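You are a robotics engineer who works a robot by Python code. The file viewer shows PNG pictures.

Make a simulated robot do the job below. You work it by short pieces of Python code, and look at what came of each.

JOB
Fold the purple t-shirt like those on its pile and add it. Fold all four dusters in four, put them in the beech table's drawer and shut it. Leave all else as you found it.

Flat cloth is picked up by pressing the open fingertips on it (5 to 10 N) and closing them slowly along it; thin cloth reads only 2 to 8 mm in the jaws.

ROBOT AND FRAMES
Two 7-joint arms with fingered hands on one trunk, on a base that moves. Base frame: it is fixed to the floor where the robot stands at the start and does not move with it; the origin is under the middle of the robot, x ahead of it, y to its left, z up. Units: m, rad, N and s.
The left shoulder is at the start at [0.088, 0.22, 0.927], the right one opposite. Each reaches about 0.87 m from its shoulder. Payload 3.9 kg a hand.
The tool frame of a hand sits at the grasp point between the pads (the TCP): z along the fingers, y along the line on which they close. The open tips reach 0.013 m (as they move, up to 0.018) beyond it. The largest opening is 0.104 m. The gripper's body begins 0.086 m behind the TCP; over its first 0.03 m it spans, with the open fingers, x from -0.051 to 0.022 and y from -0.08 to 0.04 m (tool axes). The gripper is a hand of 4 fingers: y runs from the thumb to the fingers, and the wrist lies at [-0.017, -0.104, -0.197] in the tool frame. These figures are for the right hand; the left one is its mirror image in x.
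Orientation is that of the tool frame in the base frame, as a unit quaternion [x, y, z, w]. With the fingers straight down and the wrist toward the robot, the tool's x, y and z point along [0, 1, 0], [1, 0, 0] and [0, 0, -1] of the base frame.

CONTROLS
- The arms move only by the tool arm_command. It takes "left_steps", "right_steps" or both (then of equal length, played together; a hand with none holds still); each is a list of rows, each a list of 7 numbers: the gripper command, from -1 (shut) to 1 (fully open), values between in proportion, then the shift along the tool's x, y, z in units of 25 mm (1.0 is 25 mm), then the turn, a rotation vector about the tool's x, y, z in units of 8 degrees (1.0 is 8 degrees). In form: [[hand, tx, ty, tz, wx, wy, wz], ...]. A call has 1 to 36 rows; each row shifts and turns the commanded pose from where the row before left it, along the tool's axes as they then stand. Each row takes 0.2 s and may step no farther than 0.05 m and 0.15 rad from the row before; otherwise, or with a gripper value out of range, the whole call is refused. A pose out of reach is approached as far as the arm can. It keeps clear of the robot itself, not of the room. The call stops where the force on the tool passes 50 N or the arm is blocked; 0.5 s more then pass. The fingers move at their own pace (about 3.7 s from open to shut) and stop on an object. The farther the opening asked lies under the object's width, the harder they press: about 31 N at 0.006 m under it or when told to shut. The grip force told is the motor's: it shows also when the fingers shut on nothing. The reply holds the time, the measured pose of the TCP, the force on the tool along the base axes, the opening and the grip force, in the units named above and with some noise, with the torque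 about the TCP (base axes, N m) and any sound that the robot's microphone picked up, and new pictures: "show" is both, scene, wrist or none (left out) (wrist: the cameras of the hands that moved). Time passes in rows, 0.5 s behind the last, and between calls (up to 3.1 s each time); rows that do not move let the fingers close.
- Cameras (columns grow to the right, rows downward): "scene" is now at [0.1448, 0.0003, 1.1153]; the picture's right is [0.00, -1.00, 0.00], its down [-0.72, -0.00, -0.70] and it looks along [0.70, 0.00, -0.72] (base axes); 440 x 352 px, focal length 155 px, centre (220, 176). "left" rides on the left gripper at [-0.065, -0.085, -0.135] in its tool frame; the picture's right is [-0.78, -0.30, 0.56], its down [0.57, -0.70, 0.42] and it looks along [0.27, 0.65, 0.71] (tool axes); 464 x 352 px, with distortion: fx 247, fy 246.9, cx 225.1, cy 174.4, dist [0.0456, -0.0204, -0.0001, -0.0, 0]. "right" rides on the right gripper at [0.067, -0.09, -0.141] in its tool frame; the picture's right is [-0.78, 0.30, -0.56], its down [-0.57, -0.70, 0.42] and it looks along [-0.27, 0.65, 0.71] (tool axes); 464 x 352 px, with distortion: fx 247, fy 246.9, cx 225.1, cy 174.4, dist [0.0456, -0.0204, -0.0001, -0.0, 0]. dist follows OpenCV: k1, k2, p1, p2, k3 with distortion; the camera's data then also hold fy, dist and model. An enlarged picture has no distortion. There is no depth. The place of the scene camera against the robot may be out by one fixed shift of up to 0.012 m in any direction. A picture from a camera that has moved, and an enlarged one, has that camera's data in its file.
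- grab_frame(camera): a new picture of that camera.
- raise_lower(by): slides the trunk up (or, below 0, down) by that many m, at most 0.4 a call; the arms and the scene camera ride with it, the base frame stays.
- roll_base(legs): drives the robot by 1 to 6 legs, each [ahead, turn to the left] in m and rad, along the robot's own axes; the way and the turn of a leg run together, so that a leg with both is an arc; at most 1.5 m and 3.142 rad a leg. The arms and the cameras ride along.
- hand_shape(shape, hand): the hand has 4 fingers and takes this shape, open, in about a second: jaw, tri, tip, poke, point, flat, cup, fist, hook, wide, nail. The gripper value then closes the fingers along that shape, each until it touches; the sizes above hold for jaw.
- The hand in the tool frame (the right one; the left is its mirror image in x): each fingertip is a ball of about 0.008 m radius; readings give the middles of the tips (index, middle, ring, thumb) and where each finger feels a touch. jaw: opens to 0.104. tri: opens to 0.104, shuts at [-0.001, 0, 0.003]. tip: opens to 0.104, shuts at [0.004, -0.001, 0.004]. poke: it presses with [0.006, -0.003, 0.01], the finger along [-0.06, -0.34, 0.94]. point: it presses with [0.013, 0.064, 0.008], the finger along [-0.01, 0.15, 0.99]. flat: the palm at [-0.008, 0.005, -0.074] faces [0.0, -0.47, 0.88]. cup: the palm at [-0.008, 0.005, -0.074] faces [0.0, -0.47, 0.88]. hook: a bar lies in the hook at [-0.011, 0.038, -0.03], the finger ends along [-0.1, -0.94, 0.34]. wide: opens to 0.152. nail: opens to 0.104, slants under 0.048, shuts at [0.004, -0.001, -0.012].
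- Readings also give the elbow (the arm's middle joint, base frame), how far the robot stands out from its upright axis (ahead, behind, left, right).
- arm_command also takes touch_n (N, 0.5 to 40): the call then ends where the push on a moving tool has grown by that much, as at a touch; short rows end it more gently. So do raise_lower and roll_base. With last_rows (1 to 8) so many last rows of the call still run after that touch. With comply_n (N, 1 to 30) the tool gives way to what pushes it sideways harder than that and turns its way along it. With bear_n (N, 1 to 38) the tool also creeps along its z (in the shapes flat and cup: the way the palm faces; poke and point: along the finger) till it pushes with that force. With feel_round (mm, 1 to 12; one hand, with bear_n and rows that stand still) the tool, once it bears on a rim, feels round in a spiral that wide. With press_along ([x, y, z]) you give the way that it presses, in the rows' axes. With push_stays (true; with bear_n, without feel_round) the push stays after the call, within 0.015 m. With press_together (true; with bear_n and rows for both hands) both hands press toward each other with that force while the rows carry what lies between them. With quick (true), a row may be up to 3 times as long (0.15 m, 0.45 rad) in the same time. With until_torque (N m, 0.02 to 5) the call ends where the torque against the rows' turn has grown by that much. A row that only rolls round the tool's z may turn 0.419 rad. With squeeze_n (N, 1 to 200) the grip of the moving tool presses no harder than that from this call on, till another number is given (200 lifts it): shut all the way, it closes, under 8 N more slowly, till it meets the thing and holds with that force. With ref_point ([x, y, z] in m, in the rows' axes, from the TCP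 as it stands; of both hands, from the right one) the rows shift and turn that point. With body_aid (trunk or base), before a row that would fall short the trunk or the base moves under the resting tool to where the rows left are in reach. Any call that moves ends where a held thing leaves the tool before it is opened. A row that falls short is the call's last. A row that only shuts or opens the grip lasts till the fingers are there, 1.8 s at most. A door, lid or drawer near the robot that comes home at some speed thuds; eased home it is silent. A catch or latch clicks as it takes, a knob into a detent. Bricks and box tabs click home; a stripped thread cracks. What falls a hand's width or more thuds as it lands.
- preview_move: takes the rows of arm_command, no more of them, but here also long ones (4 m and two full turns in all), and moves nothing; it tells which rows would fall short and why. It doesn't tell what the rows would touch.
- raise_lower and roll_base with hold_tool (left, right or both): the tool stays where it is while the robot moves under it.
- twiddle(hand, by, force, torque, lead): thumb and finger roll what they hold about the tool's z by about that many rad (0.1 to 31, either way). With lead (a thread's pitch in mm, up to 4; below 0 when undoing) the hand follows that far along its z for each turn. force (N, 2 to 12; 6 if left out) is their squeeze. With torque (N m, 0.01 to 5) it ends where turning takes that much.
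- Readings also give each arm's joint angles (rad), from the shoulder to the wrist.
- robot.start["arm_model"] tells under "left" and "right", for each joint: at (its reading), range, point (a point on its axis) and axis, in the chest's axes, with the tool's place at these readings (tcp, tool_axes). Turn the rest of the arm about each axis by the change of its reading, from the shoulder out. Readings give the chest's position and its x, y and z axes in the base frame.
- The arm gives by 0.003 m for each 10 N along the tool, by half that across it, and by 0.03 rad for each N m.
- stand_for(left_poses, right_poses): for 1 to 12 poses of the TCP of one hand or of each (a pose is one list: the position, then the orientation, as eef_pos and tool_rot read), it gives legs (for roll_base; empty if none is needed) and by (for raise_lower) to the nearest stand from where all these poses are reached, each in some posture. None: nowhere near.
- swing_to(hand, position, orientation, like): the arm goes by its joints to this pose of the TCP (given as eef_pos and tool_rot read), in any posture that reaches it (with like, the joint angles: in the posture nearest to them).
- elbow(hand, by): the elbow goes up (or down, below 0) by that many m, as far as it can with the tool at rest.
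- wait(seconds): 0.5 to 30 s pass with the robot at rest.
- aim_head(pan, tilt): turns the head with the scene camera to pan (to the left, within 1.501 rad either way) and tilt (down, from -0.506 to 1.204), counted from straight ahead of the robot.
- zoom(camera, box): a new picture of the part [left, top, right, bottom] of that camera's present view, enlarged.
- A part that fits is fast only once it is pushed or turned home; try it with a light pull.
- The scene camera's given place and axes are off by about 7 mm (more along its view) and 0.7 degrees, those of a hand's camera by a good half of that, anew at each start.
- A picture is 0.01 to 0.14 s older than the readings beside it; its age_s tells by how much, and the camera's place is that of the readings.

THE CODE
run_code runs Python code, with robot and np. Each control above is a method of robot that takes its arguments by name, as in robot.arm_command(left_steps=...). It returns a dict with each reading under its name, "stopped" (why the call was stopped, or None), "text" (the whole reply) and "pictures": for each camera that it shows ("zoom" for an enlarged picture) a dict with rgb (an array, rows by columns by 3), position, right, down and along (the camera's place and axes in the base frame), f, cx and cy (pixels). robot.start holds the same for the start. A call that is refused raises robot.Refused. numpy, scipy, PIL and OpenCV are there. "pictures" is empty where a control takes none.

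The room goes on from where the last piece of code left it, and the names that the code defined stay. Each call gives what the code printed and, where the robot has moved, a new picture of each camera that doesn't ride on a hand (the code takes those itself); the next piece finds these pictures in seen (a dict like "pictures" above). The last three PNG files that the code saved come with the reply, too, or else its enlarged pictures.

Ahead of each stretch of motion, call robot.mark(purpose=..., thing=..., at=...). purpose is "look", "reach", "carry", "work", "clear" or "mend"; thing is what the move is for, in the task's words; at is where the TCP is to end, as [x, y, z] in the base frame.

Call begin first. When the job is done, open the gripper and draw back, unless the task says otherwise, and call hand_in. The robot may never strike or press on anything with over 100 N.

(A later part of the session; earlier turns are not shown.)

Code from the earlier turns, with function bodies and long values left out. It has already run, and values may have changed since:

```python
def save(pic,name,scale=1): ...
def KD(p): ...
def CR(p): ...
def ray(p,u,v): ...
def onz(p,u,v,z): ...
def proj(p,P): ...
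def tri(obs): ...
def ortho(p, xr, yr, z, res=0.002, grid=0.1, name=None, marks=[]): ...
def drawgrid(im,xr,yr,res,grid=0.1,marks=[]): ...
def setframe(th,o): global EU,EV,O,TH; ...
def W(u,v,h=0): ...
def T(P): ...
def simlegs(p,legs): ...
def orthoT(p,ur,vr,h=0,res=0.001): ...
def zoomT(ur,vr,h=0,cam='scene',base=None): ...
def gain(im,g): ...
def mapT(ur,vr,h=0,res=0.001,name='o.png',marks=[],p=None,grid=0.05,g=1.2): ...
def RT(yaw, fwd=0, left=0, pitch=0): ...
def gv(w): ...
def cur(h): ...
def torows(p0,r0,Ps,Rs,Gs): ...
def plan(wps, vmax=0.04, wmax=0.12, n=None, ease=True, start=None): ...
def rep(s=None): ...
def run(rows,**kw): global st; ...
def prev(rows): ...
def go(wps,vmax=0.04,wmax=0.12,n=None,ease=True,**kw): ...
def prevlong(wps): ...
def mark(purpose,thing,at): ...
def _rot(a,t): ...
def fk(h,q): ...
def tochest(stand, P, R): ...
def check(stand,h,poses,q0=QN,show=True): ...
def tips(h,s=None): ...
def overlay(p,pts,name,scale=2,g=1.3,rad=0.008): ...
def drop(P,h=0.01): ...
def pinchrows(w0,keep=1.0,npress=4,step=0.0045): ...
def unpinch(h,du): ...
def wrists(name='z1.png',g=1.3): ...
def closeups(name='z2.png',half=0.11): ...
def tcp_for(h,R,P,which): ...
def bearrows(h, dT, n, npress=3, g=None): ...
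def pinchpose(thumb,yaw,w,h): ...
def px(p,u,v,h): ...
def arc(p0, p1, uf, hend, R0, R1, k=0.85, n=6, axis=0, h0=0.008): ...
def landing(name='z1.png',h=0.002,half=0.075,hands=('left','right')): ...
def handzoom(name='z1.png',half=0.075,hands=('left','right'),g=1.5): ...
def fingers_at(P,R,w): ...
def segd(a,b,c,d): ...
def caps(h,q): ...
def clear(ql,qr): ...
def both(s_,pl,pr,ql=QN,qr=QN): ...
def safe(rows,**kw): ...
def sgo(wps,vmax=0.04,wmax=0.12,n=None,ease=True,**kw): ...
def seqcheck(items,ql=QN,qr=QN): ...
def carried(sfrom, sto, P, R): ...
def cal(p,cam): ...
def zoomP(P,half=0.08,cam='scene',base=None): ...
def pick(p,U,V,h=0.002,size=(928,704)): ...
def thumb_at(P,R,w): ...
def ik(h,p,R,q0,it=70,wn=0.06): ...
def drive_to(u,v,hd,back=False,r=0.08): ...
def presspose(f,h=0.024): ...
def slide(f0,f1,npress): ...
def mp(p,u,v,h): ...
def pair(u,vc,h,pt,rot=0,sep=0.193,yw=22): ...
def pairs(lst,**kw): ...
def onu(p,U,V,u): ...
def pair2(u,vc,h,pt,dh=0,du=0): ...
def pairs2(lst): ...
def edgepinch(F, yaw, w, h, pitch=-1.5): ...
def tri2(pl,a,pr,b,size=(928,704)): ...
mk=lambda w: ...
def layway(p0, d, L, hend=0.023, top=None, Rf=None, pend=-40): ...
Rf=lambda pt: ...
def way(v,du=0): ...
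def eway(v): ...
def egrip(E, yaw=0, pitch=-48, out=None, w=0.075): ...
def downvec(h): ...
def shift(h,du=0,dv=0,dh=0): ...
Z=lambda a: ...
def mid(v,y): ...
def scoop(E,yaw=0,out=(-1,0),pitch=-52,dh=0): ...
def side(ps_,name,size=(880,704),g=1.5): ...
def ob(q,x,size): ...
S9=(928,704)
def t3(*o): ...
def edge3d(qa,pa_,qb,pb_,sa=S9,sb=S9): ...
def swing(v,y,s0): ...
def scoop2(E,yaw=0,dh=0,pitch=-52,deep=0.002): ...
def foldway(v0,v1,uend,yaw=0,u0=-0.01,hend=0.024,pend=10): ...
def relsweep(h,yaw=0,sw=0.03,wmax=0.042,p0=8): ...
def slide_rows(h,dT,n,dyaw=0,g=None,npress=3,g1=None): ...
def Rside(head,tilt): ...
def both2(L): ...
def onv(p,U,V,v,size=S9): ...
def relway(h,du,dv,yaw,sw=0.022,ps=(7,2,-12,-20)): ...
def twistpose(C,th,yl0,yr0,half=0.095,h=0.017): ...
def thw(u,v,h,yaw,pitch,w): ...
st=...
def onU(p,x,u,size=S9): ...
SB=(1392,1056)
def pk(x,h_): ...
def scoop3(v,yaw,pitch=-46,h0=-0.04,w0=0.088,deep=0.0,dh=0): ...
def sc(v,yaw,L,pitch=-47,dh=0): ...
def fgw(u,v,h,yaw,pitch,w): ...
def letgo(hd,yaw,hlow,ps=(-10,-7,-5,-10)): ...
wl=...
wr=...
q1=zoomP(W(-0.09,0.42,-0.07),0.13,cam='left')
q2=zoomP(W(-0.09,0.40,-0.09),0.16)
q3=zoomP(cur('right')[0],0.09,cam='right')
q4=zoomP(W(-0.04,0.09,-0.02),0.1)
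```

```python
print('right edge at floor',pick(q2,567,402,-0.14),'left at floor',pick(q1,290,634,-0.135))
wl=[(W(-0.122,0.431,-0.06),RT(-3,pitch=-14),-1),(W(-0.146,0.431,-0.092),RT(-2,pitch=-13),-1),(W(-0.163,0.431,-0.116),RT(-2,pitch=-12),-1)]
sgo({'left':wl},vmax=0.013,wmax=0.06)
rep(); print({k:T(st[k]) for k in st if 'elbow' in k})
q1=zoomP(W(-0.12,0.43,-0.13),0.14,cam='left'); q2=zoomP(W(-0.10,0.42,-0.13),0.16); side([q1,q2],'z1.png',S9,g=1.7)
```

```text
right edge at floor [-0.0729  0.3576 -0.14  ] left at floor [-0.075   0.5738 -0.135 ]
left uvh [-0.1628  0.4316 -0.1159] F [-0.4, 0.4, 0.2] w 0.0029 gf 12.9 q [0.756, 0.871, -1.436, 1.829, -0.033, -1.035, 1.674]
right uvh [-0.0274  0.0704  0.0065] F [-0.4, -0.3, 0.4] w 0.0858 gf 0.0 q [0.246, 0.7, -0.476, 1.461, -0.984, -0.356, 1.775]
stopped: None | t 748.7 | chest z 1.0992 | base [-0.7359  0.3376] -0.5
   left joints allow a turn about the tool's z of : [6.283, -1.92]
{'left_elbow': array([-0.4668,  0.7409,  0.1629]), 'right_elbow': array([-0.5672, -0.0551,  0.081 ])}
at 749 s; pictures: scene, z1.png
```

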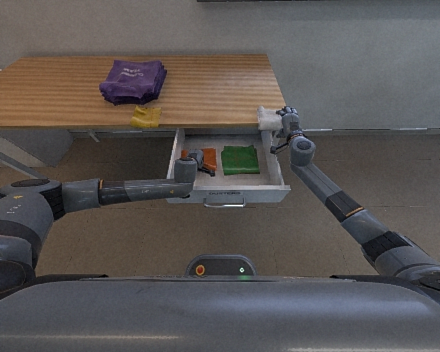

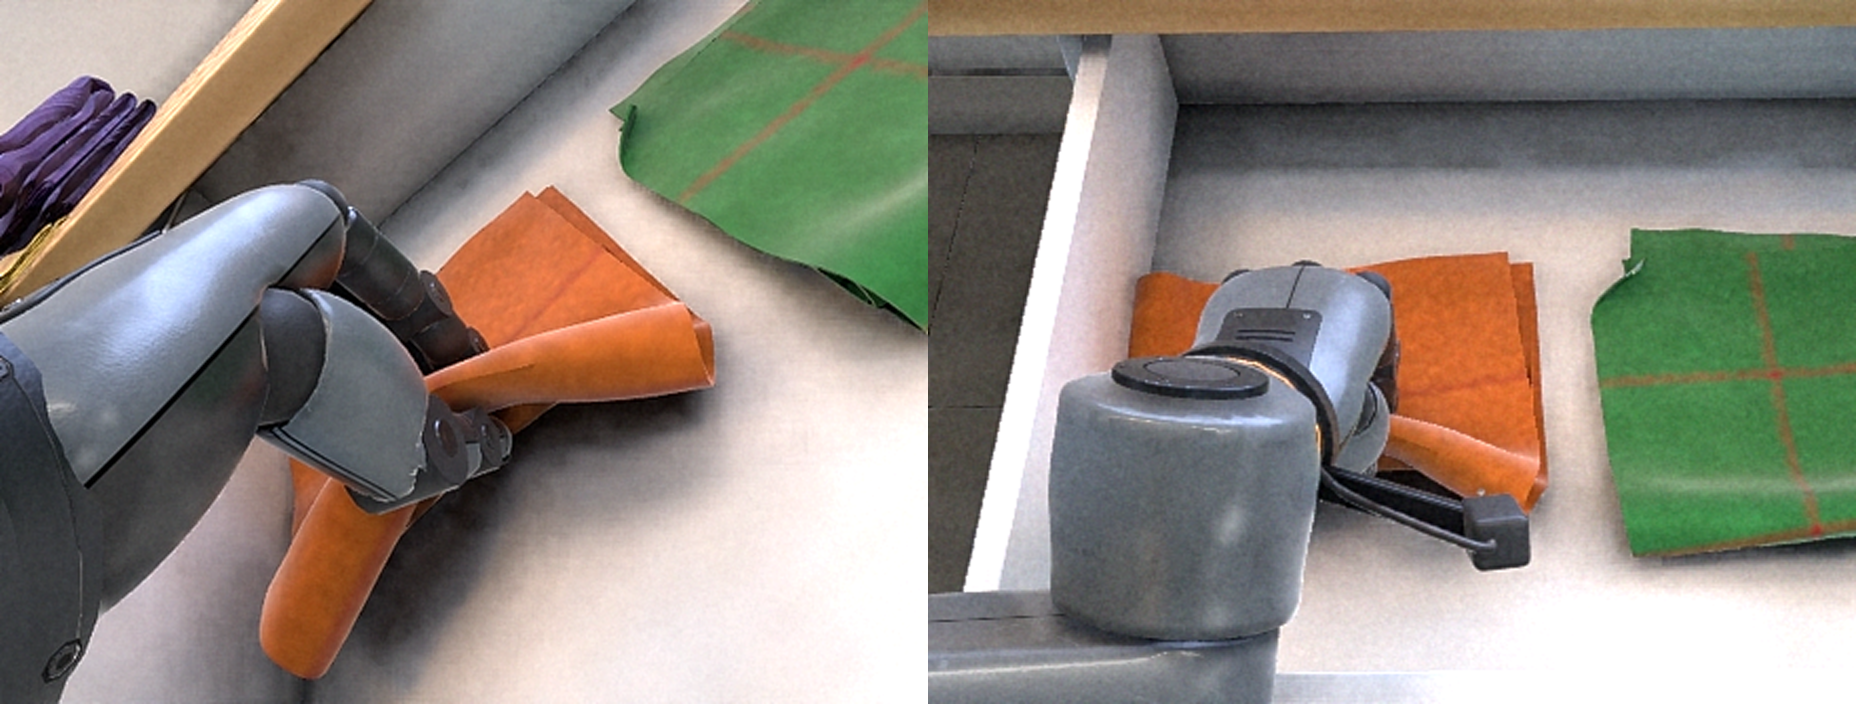

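```python
ok=sgo({'left':[(W(-0.167,0.424,-0.118),RT(-3,pitch=-12),-1)]},n=3)
wl=letgo('left',-3,-0.121)
mark('clear','orange duster',wl[-1][0])
if ok: sgo({'left':wl},vmax=0.02,wmax=0.06)
rep()
q1=zoomP(W(-0.12,0.43,-0.13),0.14,cam='left'); q2=zoomP(W(-0.0,0.69,0.0),0.12); side([q1,q2],'z1.png',S9,g=1.6)
```

```text
left uvh [-0.1994  0.4255 -0.0489] F [-0.4, 0.5, 0.2] w 0.0611 gf 0.0 q [0.817, 0.993, -1.408, 2.112, 0.105, -1.19, 1.614]
right uvh [-0.0272  0.0705  0.0059] F [-0.2, -0.2, 0.3] w 0.0858 gf 0.1 q [0.246, 0.698, -0.476, 1.459, -0.986, -0.356, 1.777]
stopped: None | t 752.9 | chest z 1.0991 | base [-0.7359  0.3376] -0.5
   left joints allow a turn about the tool's z of : [1.396, -1.571]
at 753 s; pictures: scene, z1.png
```

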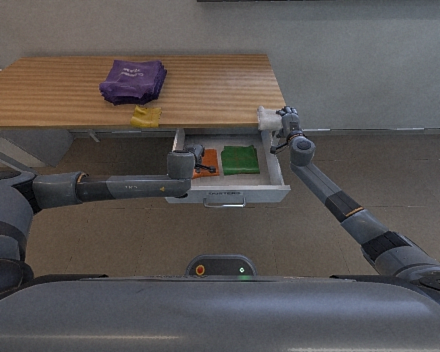

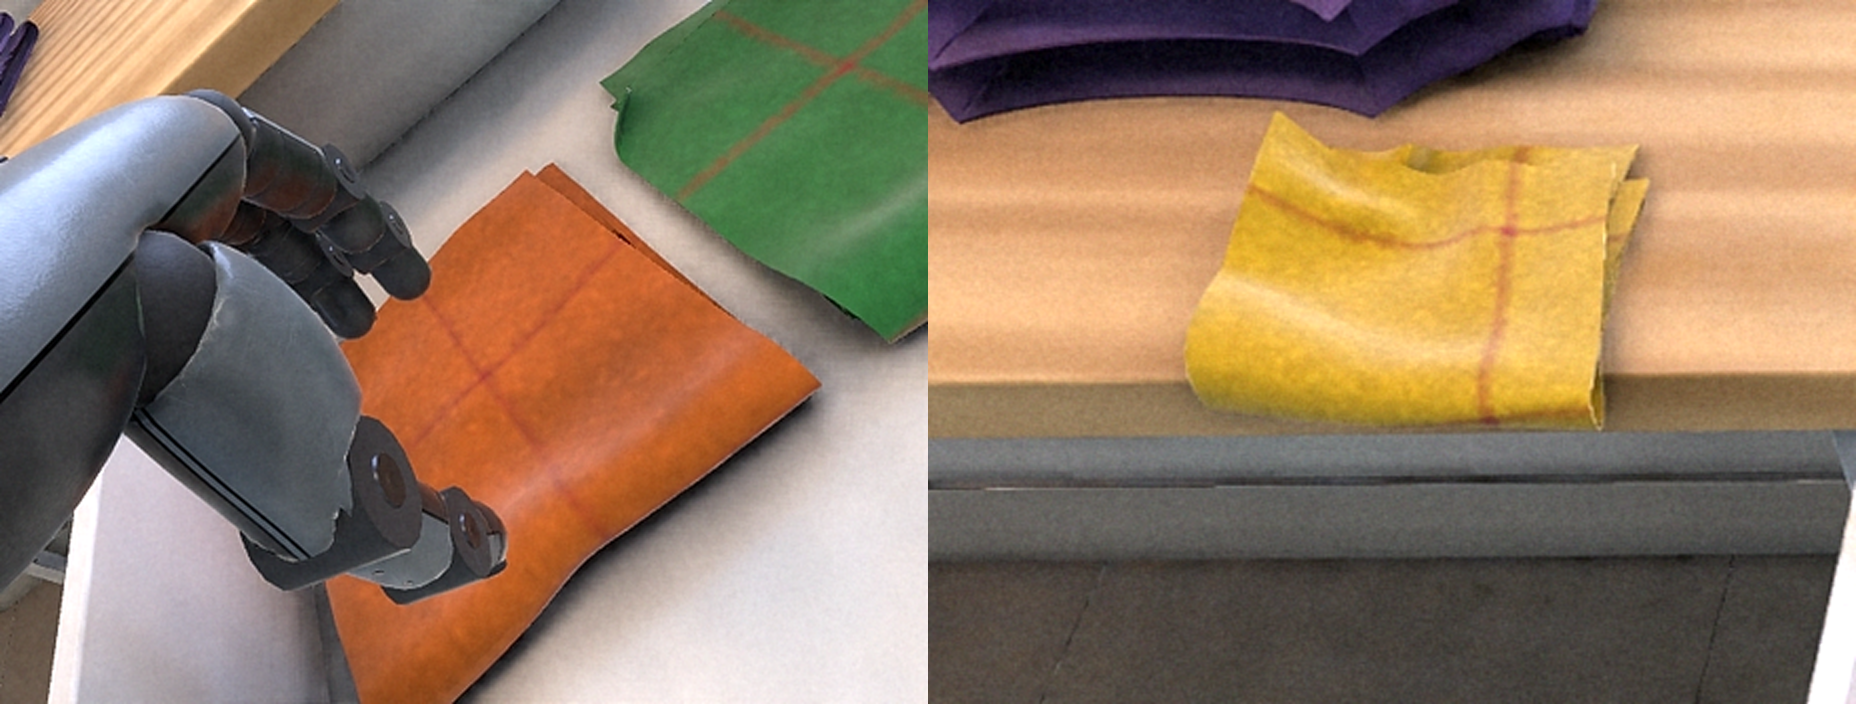

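```python
print([pick(q2,x[0],x[1],0.002).round(3) for x in [(275,402),(460,425),(670,428)]])
wl=[(W(-0.18,0.45,0.018),RT(-3,pitch=-22),gv(0.07)),(W(-0.13,0.58,0.055),RT(-1,pitch=-36),gv(0.08)),thw(-0.095,0.676,0.0,0,-45,0.086),thw(-0.055,0.685,-0.028,0,-47,0.086)]
mark('reach','yellow duster',wl[-1][0])
sgo({'left':wl},vmax=0.03,wmax=0.08)
rep()
ql=zoomP(cur('left')[0],0.09,cam='left'); qr=zoomP(cur('right')[0],0.09,cam='right'); side([ql,qr],'z1.png',S9,g=1.5)
qa=zoomP(W(-0.1,0.36,-0.08),0.4); side([qa],'z2.png',SB,g=1.4)
```

```text
[array([-0.021,  0.746,  0.002]), array([-0.033,  0.684,  0.002]), array([-0.035,  0.618,  0.002])]
left uvh [-0.022   0.6846  0.0106] F [-0.4, -0.5, 0.3] w 0.0858 gf 0.1 q [0.579, 1.206, -1.065, 1.384, -1.124, -0.496, 2.588]
right uvh [-0.0274  0.0706  0.0061] F [-0.3, -0.2, 0.6] w 0.0858 gf 0.0 q [0.244, 0.696, -0.475, 1.459, -0.988, -0.354, 1.777]
stopped: None | t 756.6 | chest z 1.0994 | base [-0.7359  0.3376] -0.5
   left joints allow a turn about the tool's z of : [0.349, -3.665]
at 757 s; pictures: scene, z1.png, z2.png
```

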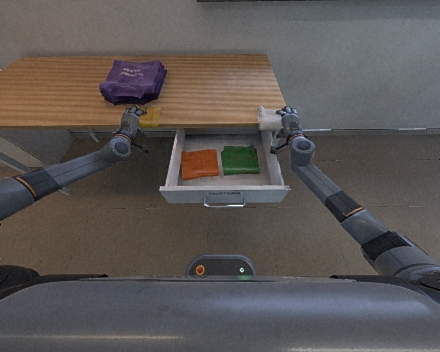

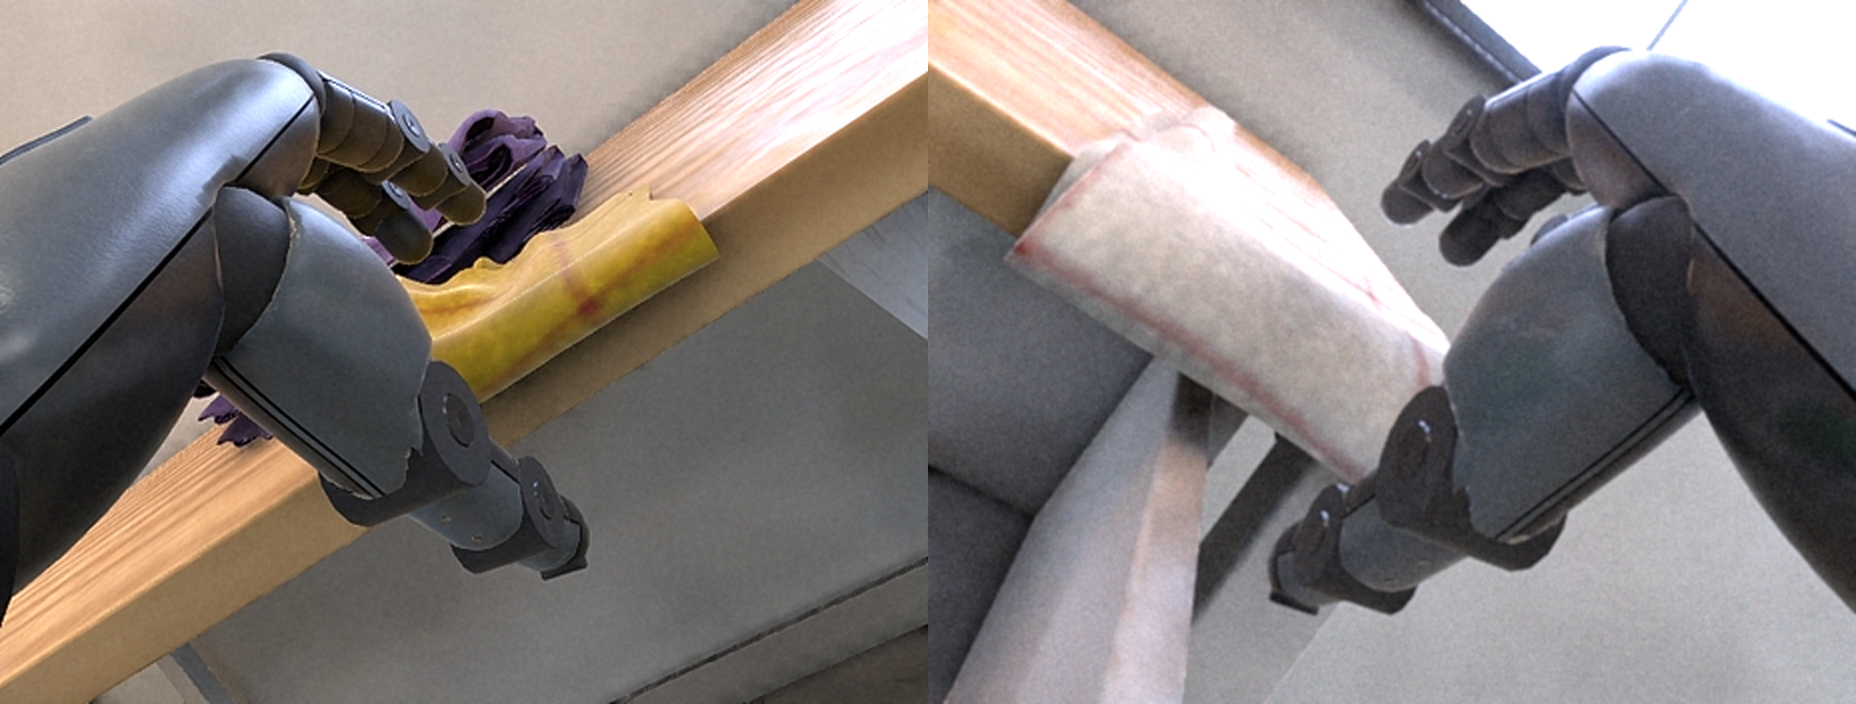

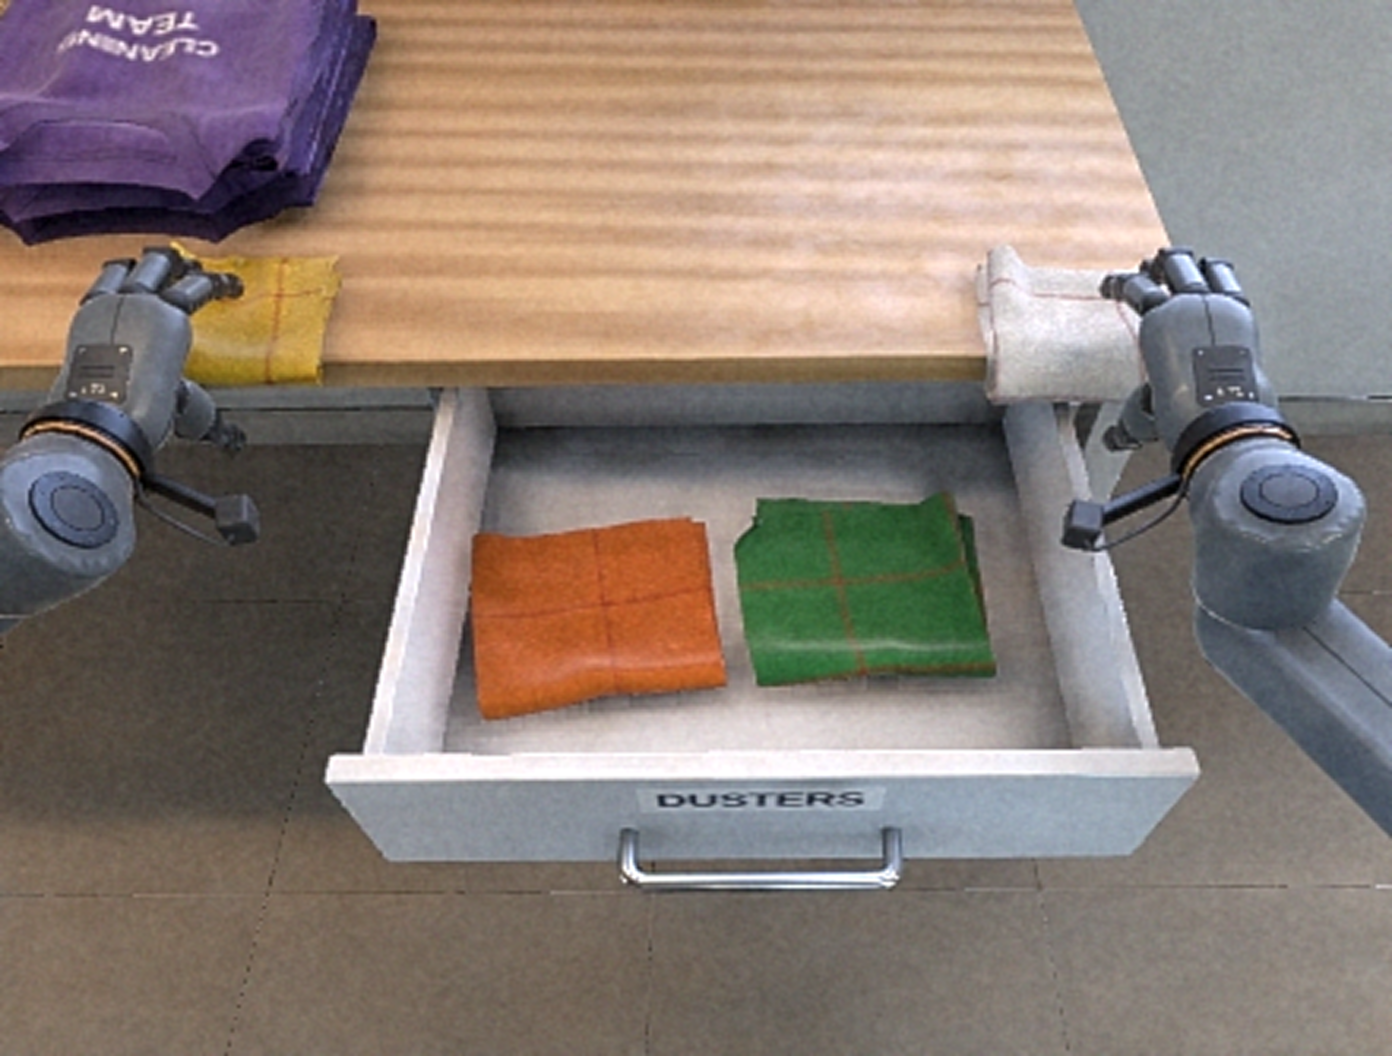

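```python
print('orange',[pk(x,-0.135) for x in [(472,535),(700,520),(725,686),(483,717)]])
print('green',[pk(x,-0.135) for x in [(757,498),(965,505),(996,675),(757,686)]])
for u_ in (-0.02,-0.03): print('white bottom',onU(qr,(410,478),u_),'yellow bottom',onU(ql,(490,398),u_))
LY=[(0.018,-0.025,0.076),(0.0135,-0.008,0.058),(0.0125,0.007,0.043),(0.007,0.017,0.034),(-0.002,0.0195,0.026),(-0.008,0.02,0.016),(-0.008,0.02,0)]
LW=[(0.018,-0.037,0.08),(0.0135,-0.021,0.064),(0.0135,-0.003,0.047),(0.011,0.011,0.035),(0.004,0.017,0.026),(-0.002,0.0185,0.016),(-0.002,0.019,0)]
mark('reach','yellow and white dusters',W(0.0,0.075,0.026))
wr=sc(0.071,0,LW)[:2]+sc(0.076,0,LW)[2:3]+sc(0.08,0,LW)[3:]
rows=plan({'left':sc(0.685,0,LY),'right':wr},n=20,ease=False)
for h in rows: rows[h]+=[[-1,0,0,0,0,0,0]]*2
safe(rows,squeeze_n=13)
rep()
handzoom('z1.png',0.08,g=1.5)
```

```text
orange [array([-0.0558,  0.5398, -0.135 ]), array([-0.0399,  0.3607, -0.135 ]), array([-0.2057,  0.3411, -0.135 ]), array([-0.232 ,  0.5091, -0.135 ])]
green [array([-0.015 ,  0.3149, -0.135 ]), array([-0.0237,  0.1479, -0.135 ]), array([-0.1966,  0.1478, -0.135 ]), array([-0.2058,  0.3184, -0.135 ])]
white bottom [-0.02    0.0587 -0.0297] yellow bottom [-0.02    0.6902 -0.0026]
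white bottom [-0.03    0.0632 -0.0259] yellow bottom [-0.03    0.6859  0.0001]
left uvh [0.0046 0.6854 0.0276] F [-0.5, -0.4, 0.4] w 0.0 gf 12.6 q [0.667, 1.183, -1.086, 1.326, -1.004, -0.405, 2.494]
right uvh [-0.0013  0.0801  0.0267] F [0.3, -0.1, 0.2] w 0.0 gf 13.2 q [0.398, 0.78, -0.625, 1.464, -0.654, -0.454, 1.606]
stopped: None | t 761.5 | chest z 1.0998 | base [-0.7359  0.3376] -0.5
   right_mean force : [0.26, -0.1, 0.28]
   right joints allow a turn about the tool's z of : [3.142, -5.76]
   left joints allow a turn about the tool's z of : [0.0, -3.316]
   left_mean force : [-0.44, -0.32, 0.5]
at 762 s; pictures: scene, z1.png
```

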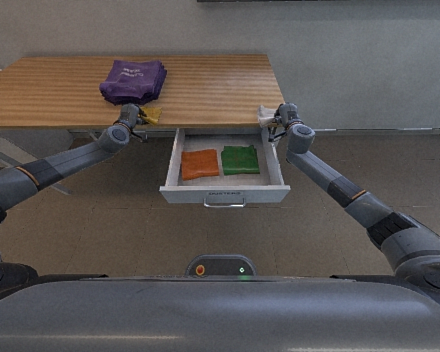

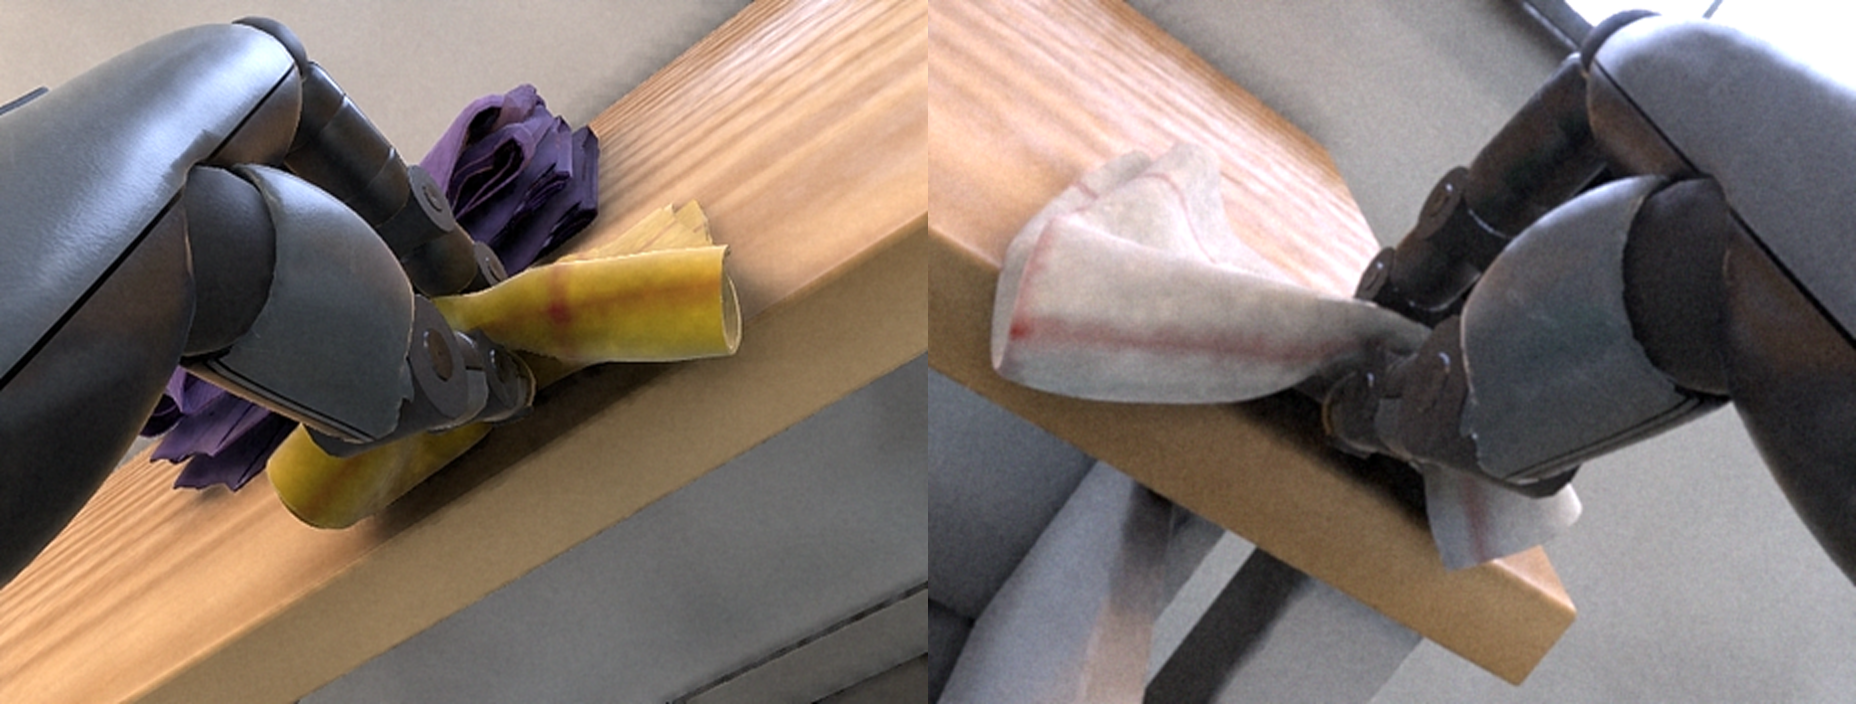

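```python
q1=zoomP(shift('right',-0.015,-0.02,-0.005),0.05,cam='right'); q2=zoomP(W(0.01,0.075,0.01),0.11); side([q1,q2],'z1.png',S9,g=1.7)
```

```text
at 762 s; pictures: z1.png
```

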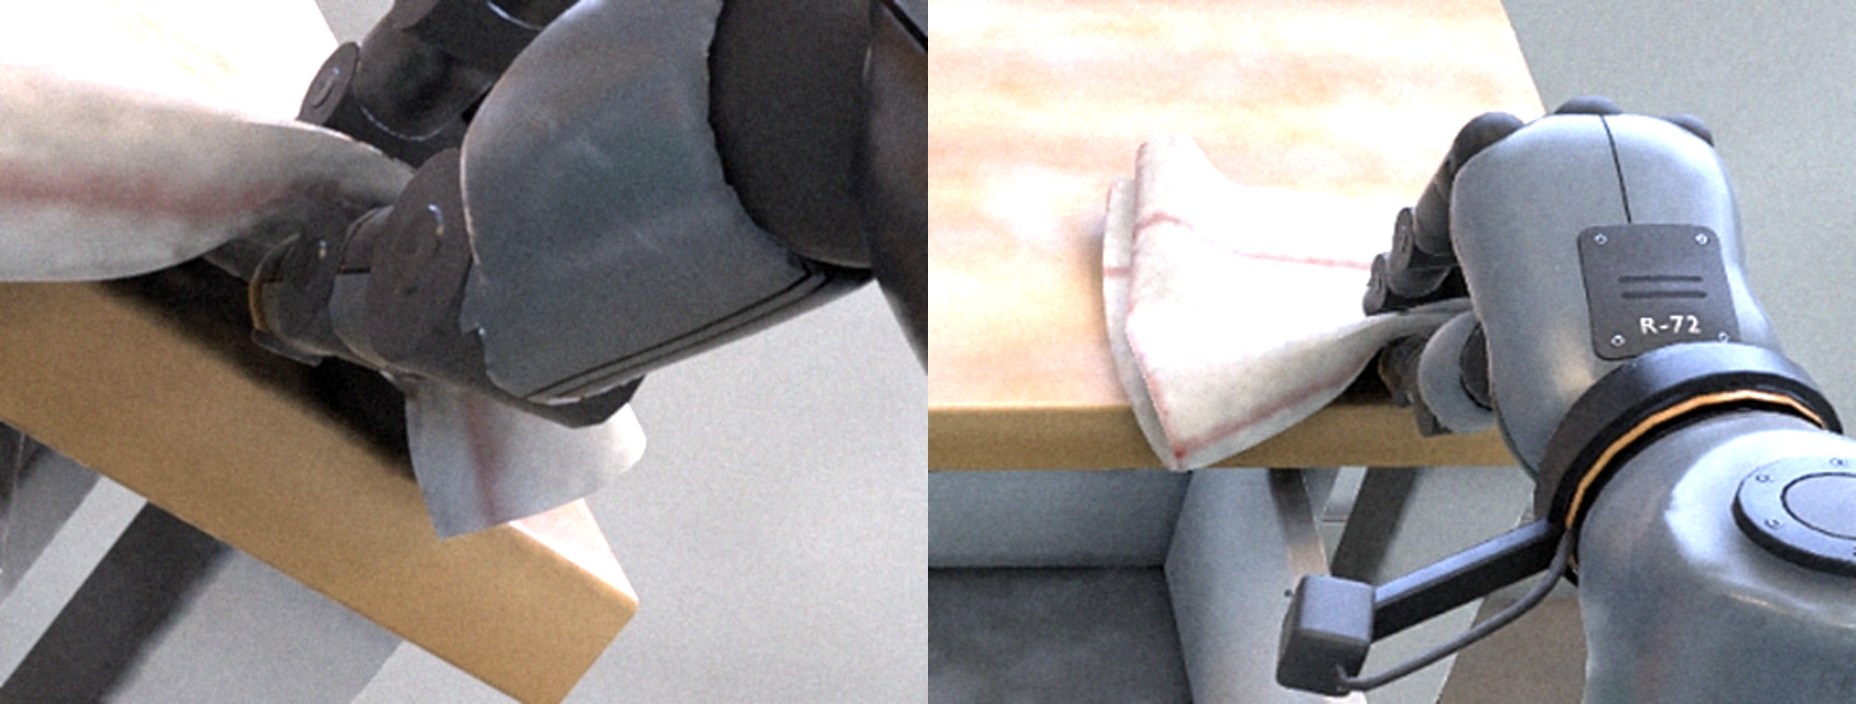

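```python
mark('carry','yellow and white dusters',W(-0.155,0.228,-0.103))
wl=[(W(-0.02,0.68,0.07),RT(-1,pitch=-44),-1),(W(-0.062,0.65,0.115),RT(-2,pitch=-43),-1),(W(-0.088,0.54,0.112),RT(-3,pitch=-42),-1),(W(-0.085,0.452,0.08),RT(-2,pitch=-40),-1),(W(-0.082,0.44,0.025),RT(0,pitch=-38),-1)]
wr=[(W(-0.022,0.085,0.07),RT(1,pitch=-44),-1),(W(-0.062,0.105,0.115),RT(2,pitch=-43),-1),(W(-0.078,0.17,0.112),RT(3,pitch=-42),-1),(W(-0.07,0.222,0.08),RT(3,pitch=-40),-1),(W(-0.065,0.228,0.025),RT(3,pitch=-38),-1)]
sgo({'left':wl,'right':wr},vmax=0.018,wmax=0.06)
rep()
ql=zoomP(shift('left',0.01,0,-0.05),0.12,cam='left'); qr=zoomP(shift('right',0.01,0,-0.05),0.12,cam='right'); side([ql,qr],'z1.png',S9,g=1.5)
qa=zoomP(W(-0.08,0.33,-0.06),0.25); side([qa],'z2.png',SB,g=1.4)
```

```text
left uvh [-0.0815  0.4397  0.026 ] F [-0.2, 0.1, 0.4] w 0.0 gf 13.0 q [0.867, 0.939, -1.388, 1.836, -0.368, -1.084, 1.864]
right uvh [-0.0649  0.2285  0.0242] F [0.2, 0.0, 0.1] w 0.0 gf 13.4 q [0.499, 0.735, -0.918, 1.745, -0.48, -0.859, 1.484]
stopped: None | t 767.0 | chest z 1.0996 | base [-0.7359  0.3376] -0.5
   left joints allow a turn about the tool's z of : [6.283, -1.222]
   right joints allow a turn about the tool's z of : [0.873, -6.109]
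at 768 s; pictures: scene, z1.png, z2.png
```

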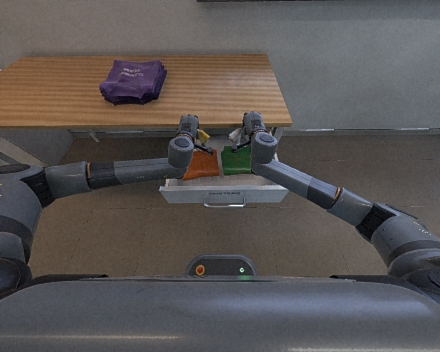

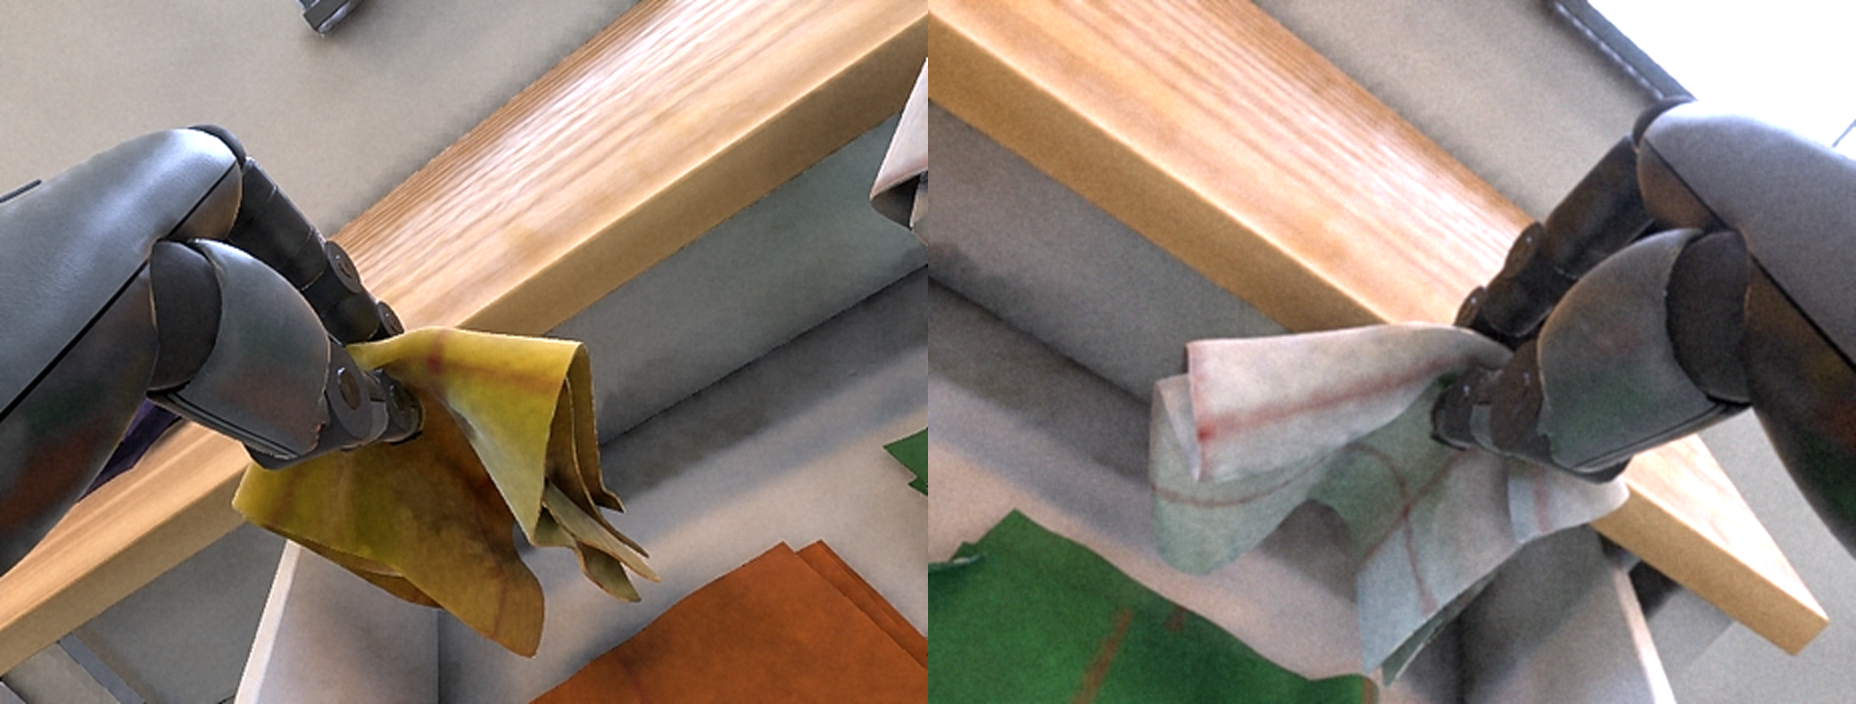

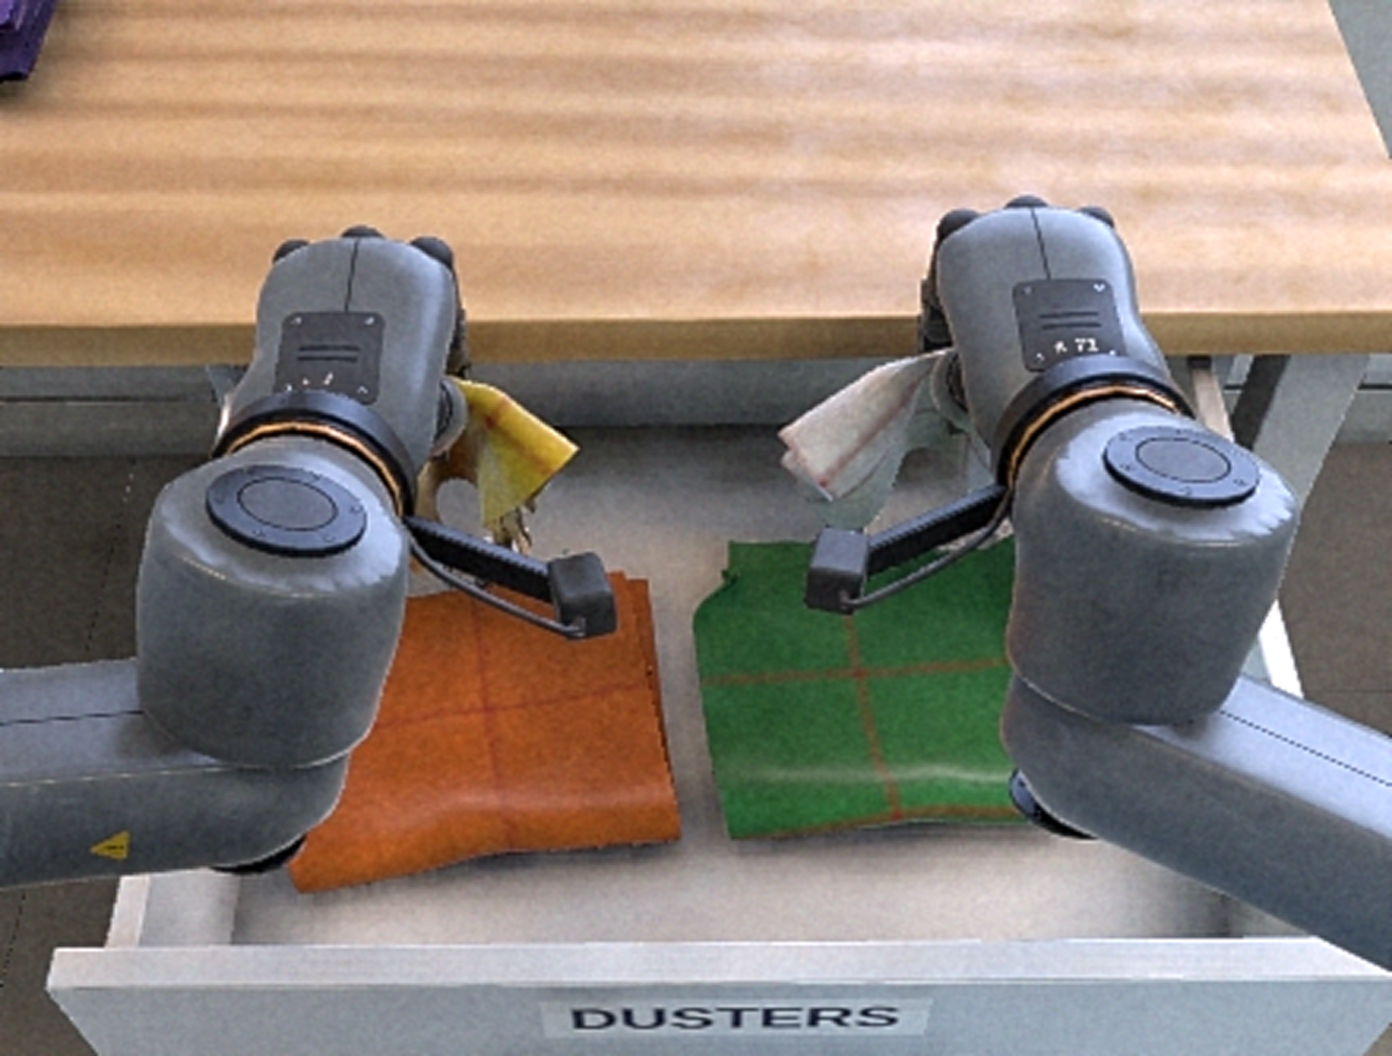

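```python
sgo({'left':[(W(-0.082,0.44,0.018),RT(0,pitch=8),-1)],'right':[(W(-0.07,0.228,0.018),RT(3,pitch=8),-1)]},wmax=0.08)
rep()
ql=zoomP(shift('left',0.0,0,-0.05),0.11,cam='left'); qr=zoomP(shift('right',0.0,0,-0.05),0.11,cam='right'); side([ql,qr],'z1.png',S9,g=1.5)
qa=zoomP(W(-0.08,0.33,-0.06),0.22); side([qa],'z2.png',SB,g=1.4)
```

```text
left uvh [-0.0819  0.4396  0.0181] F [-0.7, 0.7, 0.1] w 0.0 gf 13.4 q [1.192, 0.869, -1.304, 1.682, 0.934, -1.175, 1.19]
right uvh [-0.0699  0.2283  0.0183] F [0.0, -0.3, -0.2] w 0.0 gf 13.3 q [0.92, 0.686, -0.897, 1.585, 0.745, -1.344, 0.894]
stopped: None | t 770.9 | chest z 1.0997 | base [-0.7359  0.3376] -0.5
   left joints allow a turn about the tool's z of : [1.745, -0.873]
   right joints allow a turn about the tool's z of : [0.873, -1.571]
at 772 s; pictures: scene, z1.png, z2.png
```

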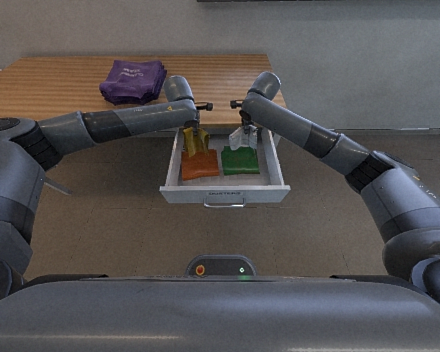

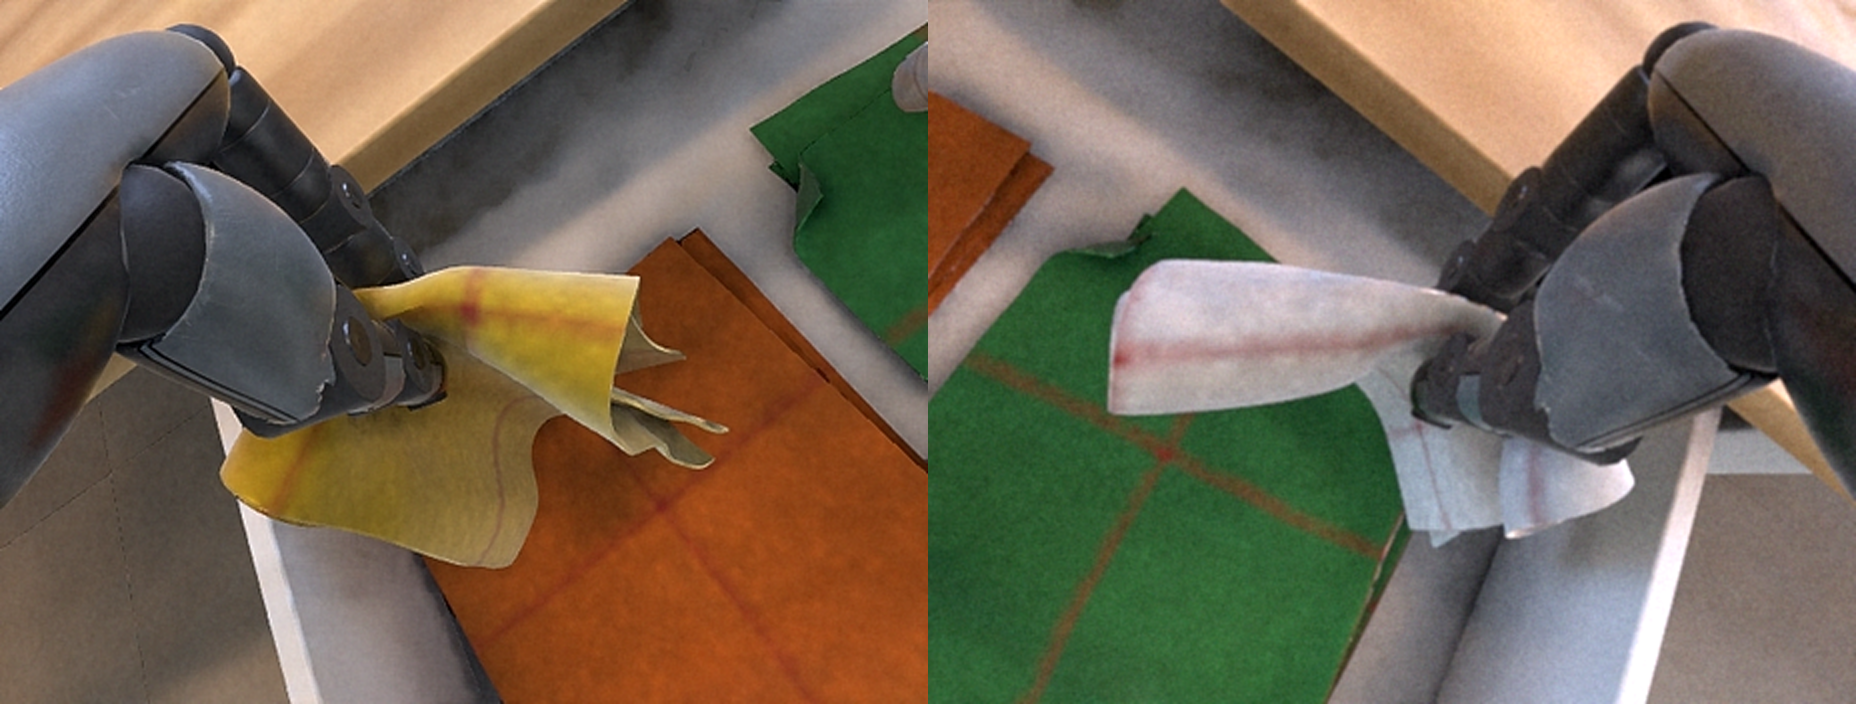

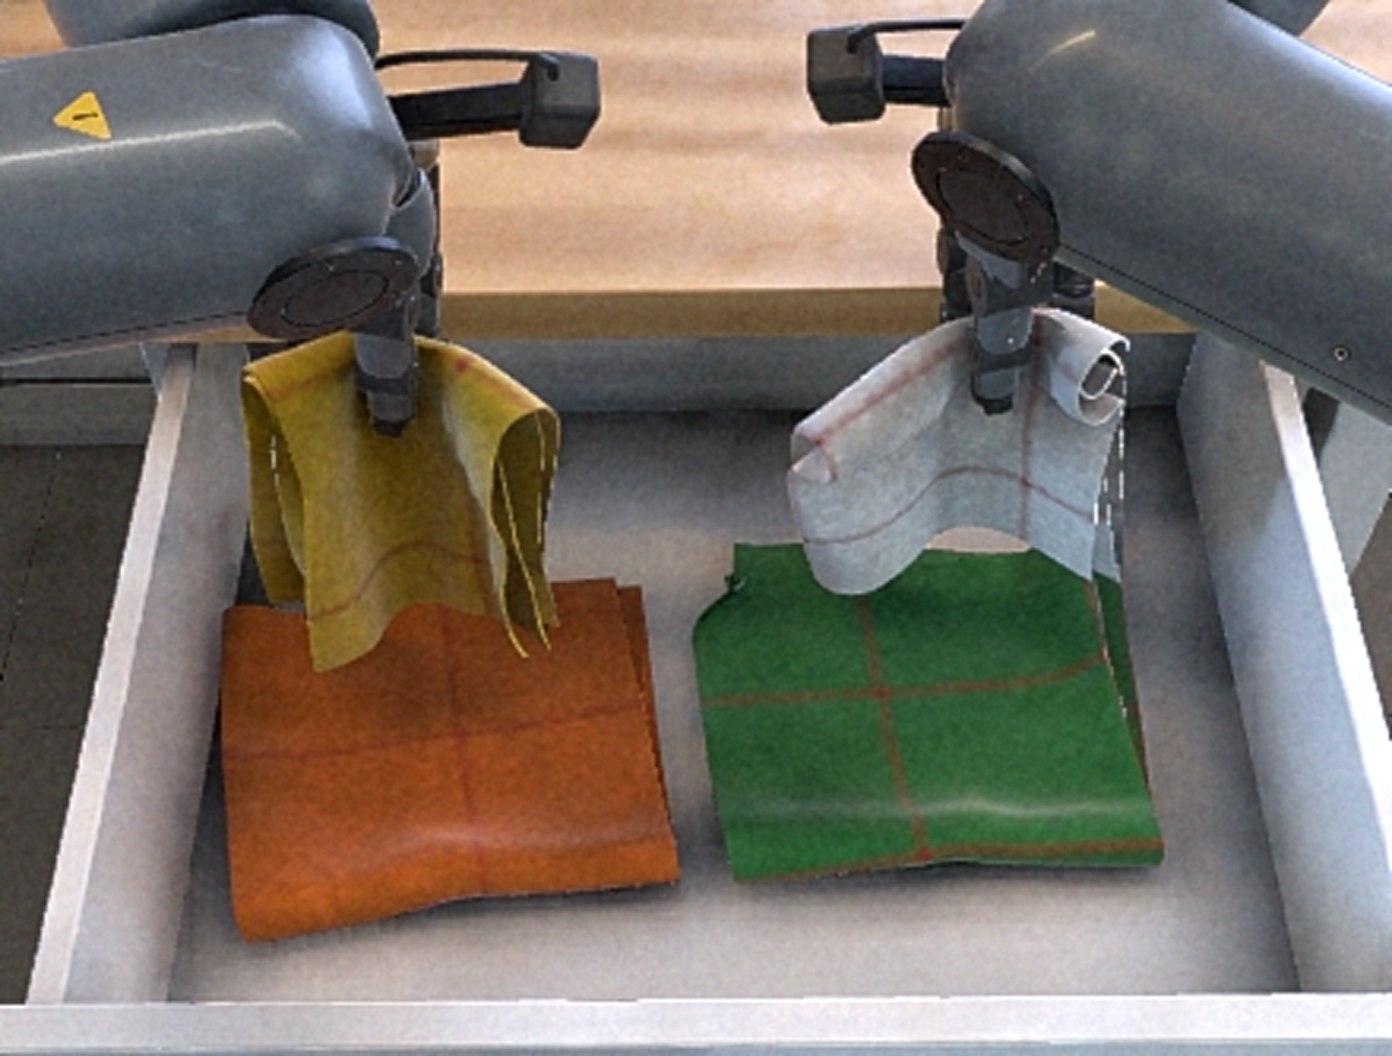

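```python
print('Y left',t3((ql,(510,566),S9),(qa,(318,670),SB)))
print('Y right',t3((ql,(712,463),S9),(qa,(527,657),SB)),t3((ql,(728,430),S9),(qa,(550,650),SB)),t3((ql,(686,356),S9),(qa,(558,627),SB)))
print('Y apex',t3((ql,(556,416),S9),(qa,(430,603),SB)))
print('W right',t3((qr,(481,530),S9),(qa,(1090,577),SB)),t3((qr,(507,547),S9),(qa,(1118,582),SB)))
print('floor check: orange corner',t3((ql,(697,228),S9),(qa,(640,587),SB)),'green',t3((qr,(256,187),S9),(qa,(734,544),SB)),'green cross',t3((qr,(237,455),S9),(qa,(881,693),SB)))
```

```text
Y left (array([-0.128 ,  0.4825, -0.0921]), [0.0009, 0.0009])
Y right (array([-0.1292,  0.4018, -0.082 ]), [0.0023, 0.0023]) (array([-0.1229,  0.3929, -0.0852]), [0.0021, 0.0021]) (array([-0.0947,  0.3919, -0.1031]), [0.0022, 0.0022])
Y apex (array([-0.0938,  0.4409, -0.0884]), [0.0002, 0.0002])
W right (array([-0.0986,  0.1786, -0.0695]), [0.0019, 0.0019]) (array([-0.0982,  0.1663, -0.0726]), [0.0012, 0.0012])
floor check: orange corner (array([-0.0491,  0.3605, -0.1287]), [0.0038, 0.0038]) green (array([-0.0226,  0.314 , -0.1281]), [0.0012, 0.0012]) green cross (array([-0.1116,  0.2552, -0.1283]), [0.0, 0.0])
at 772 s; pictures: none, as the robot has not moved
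```

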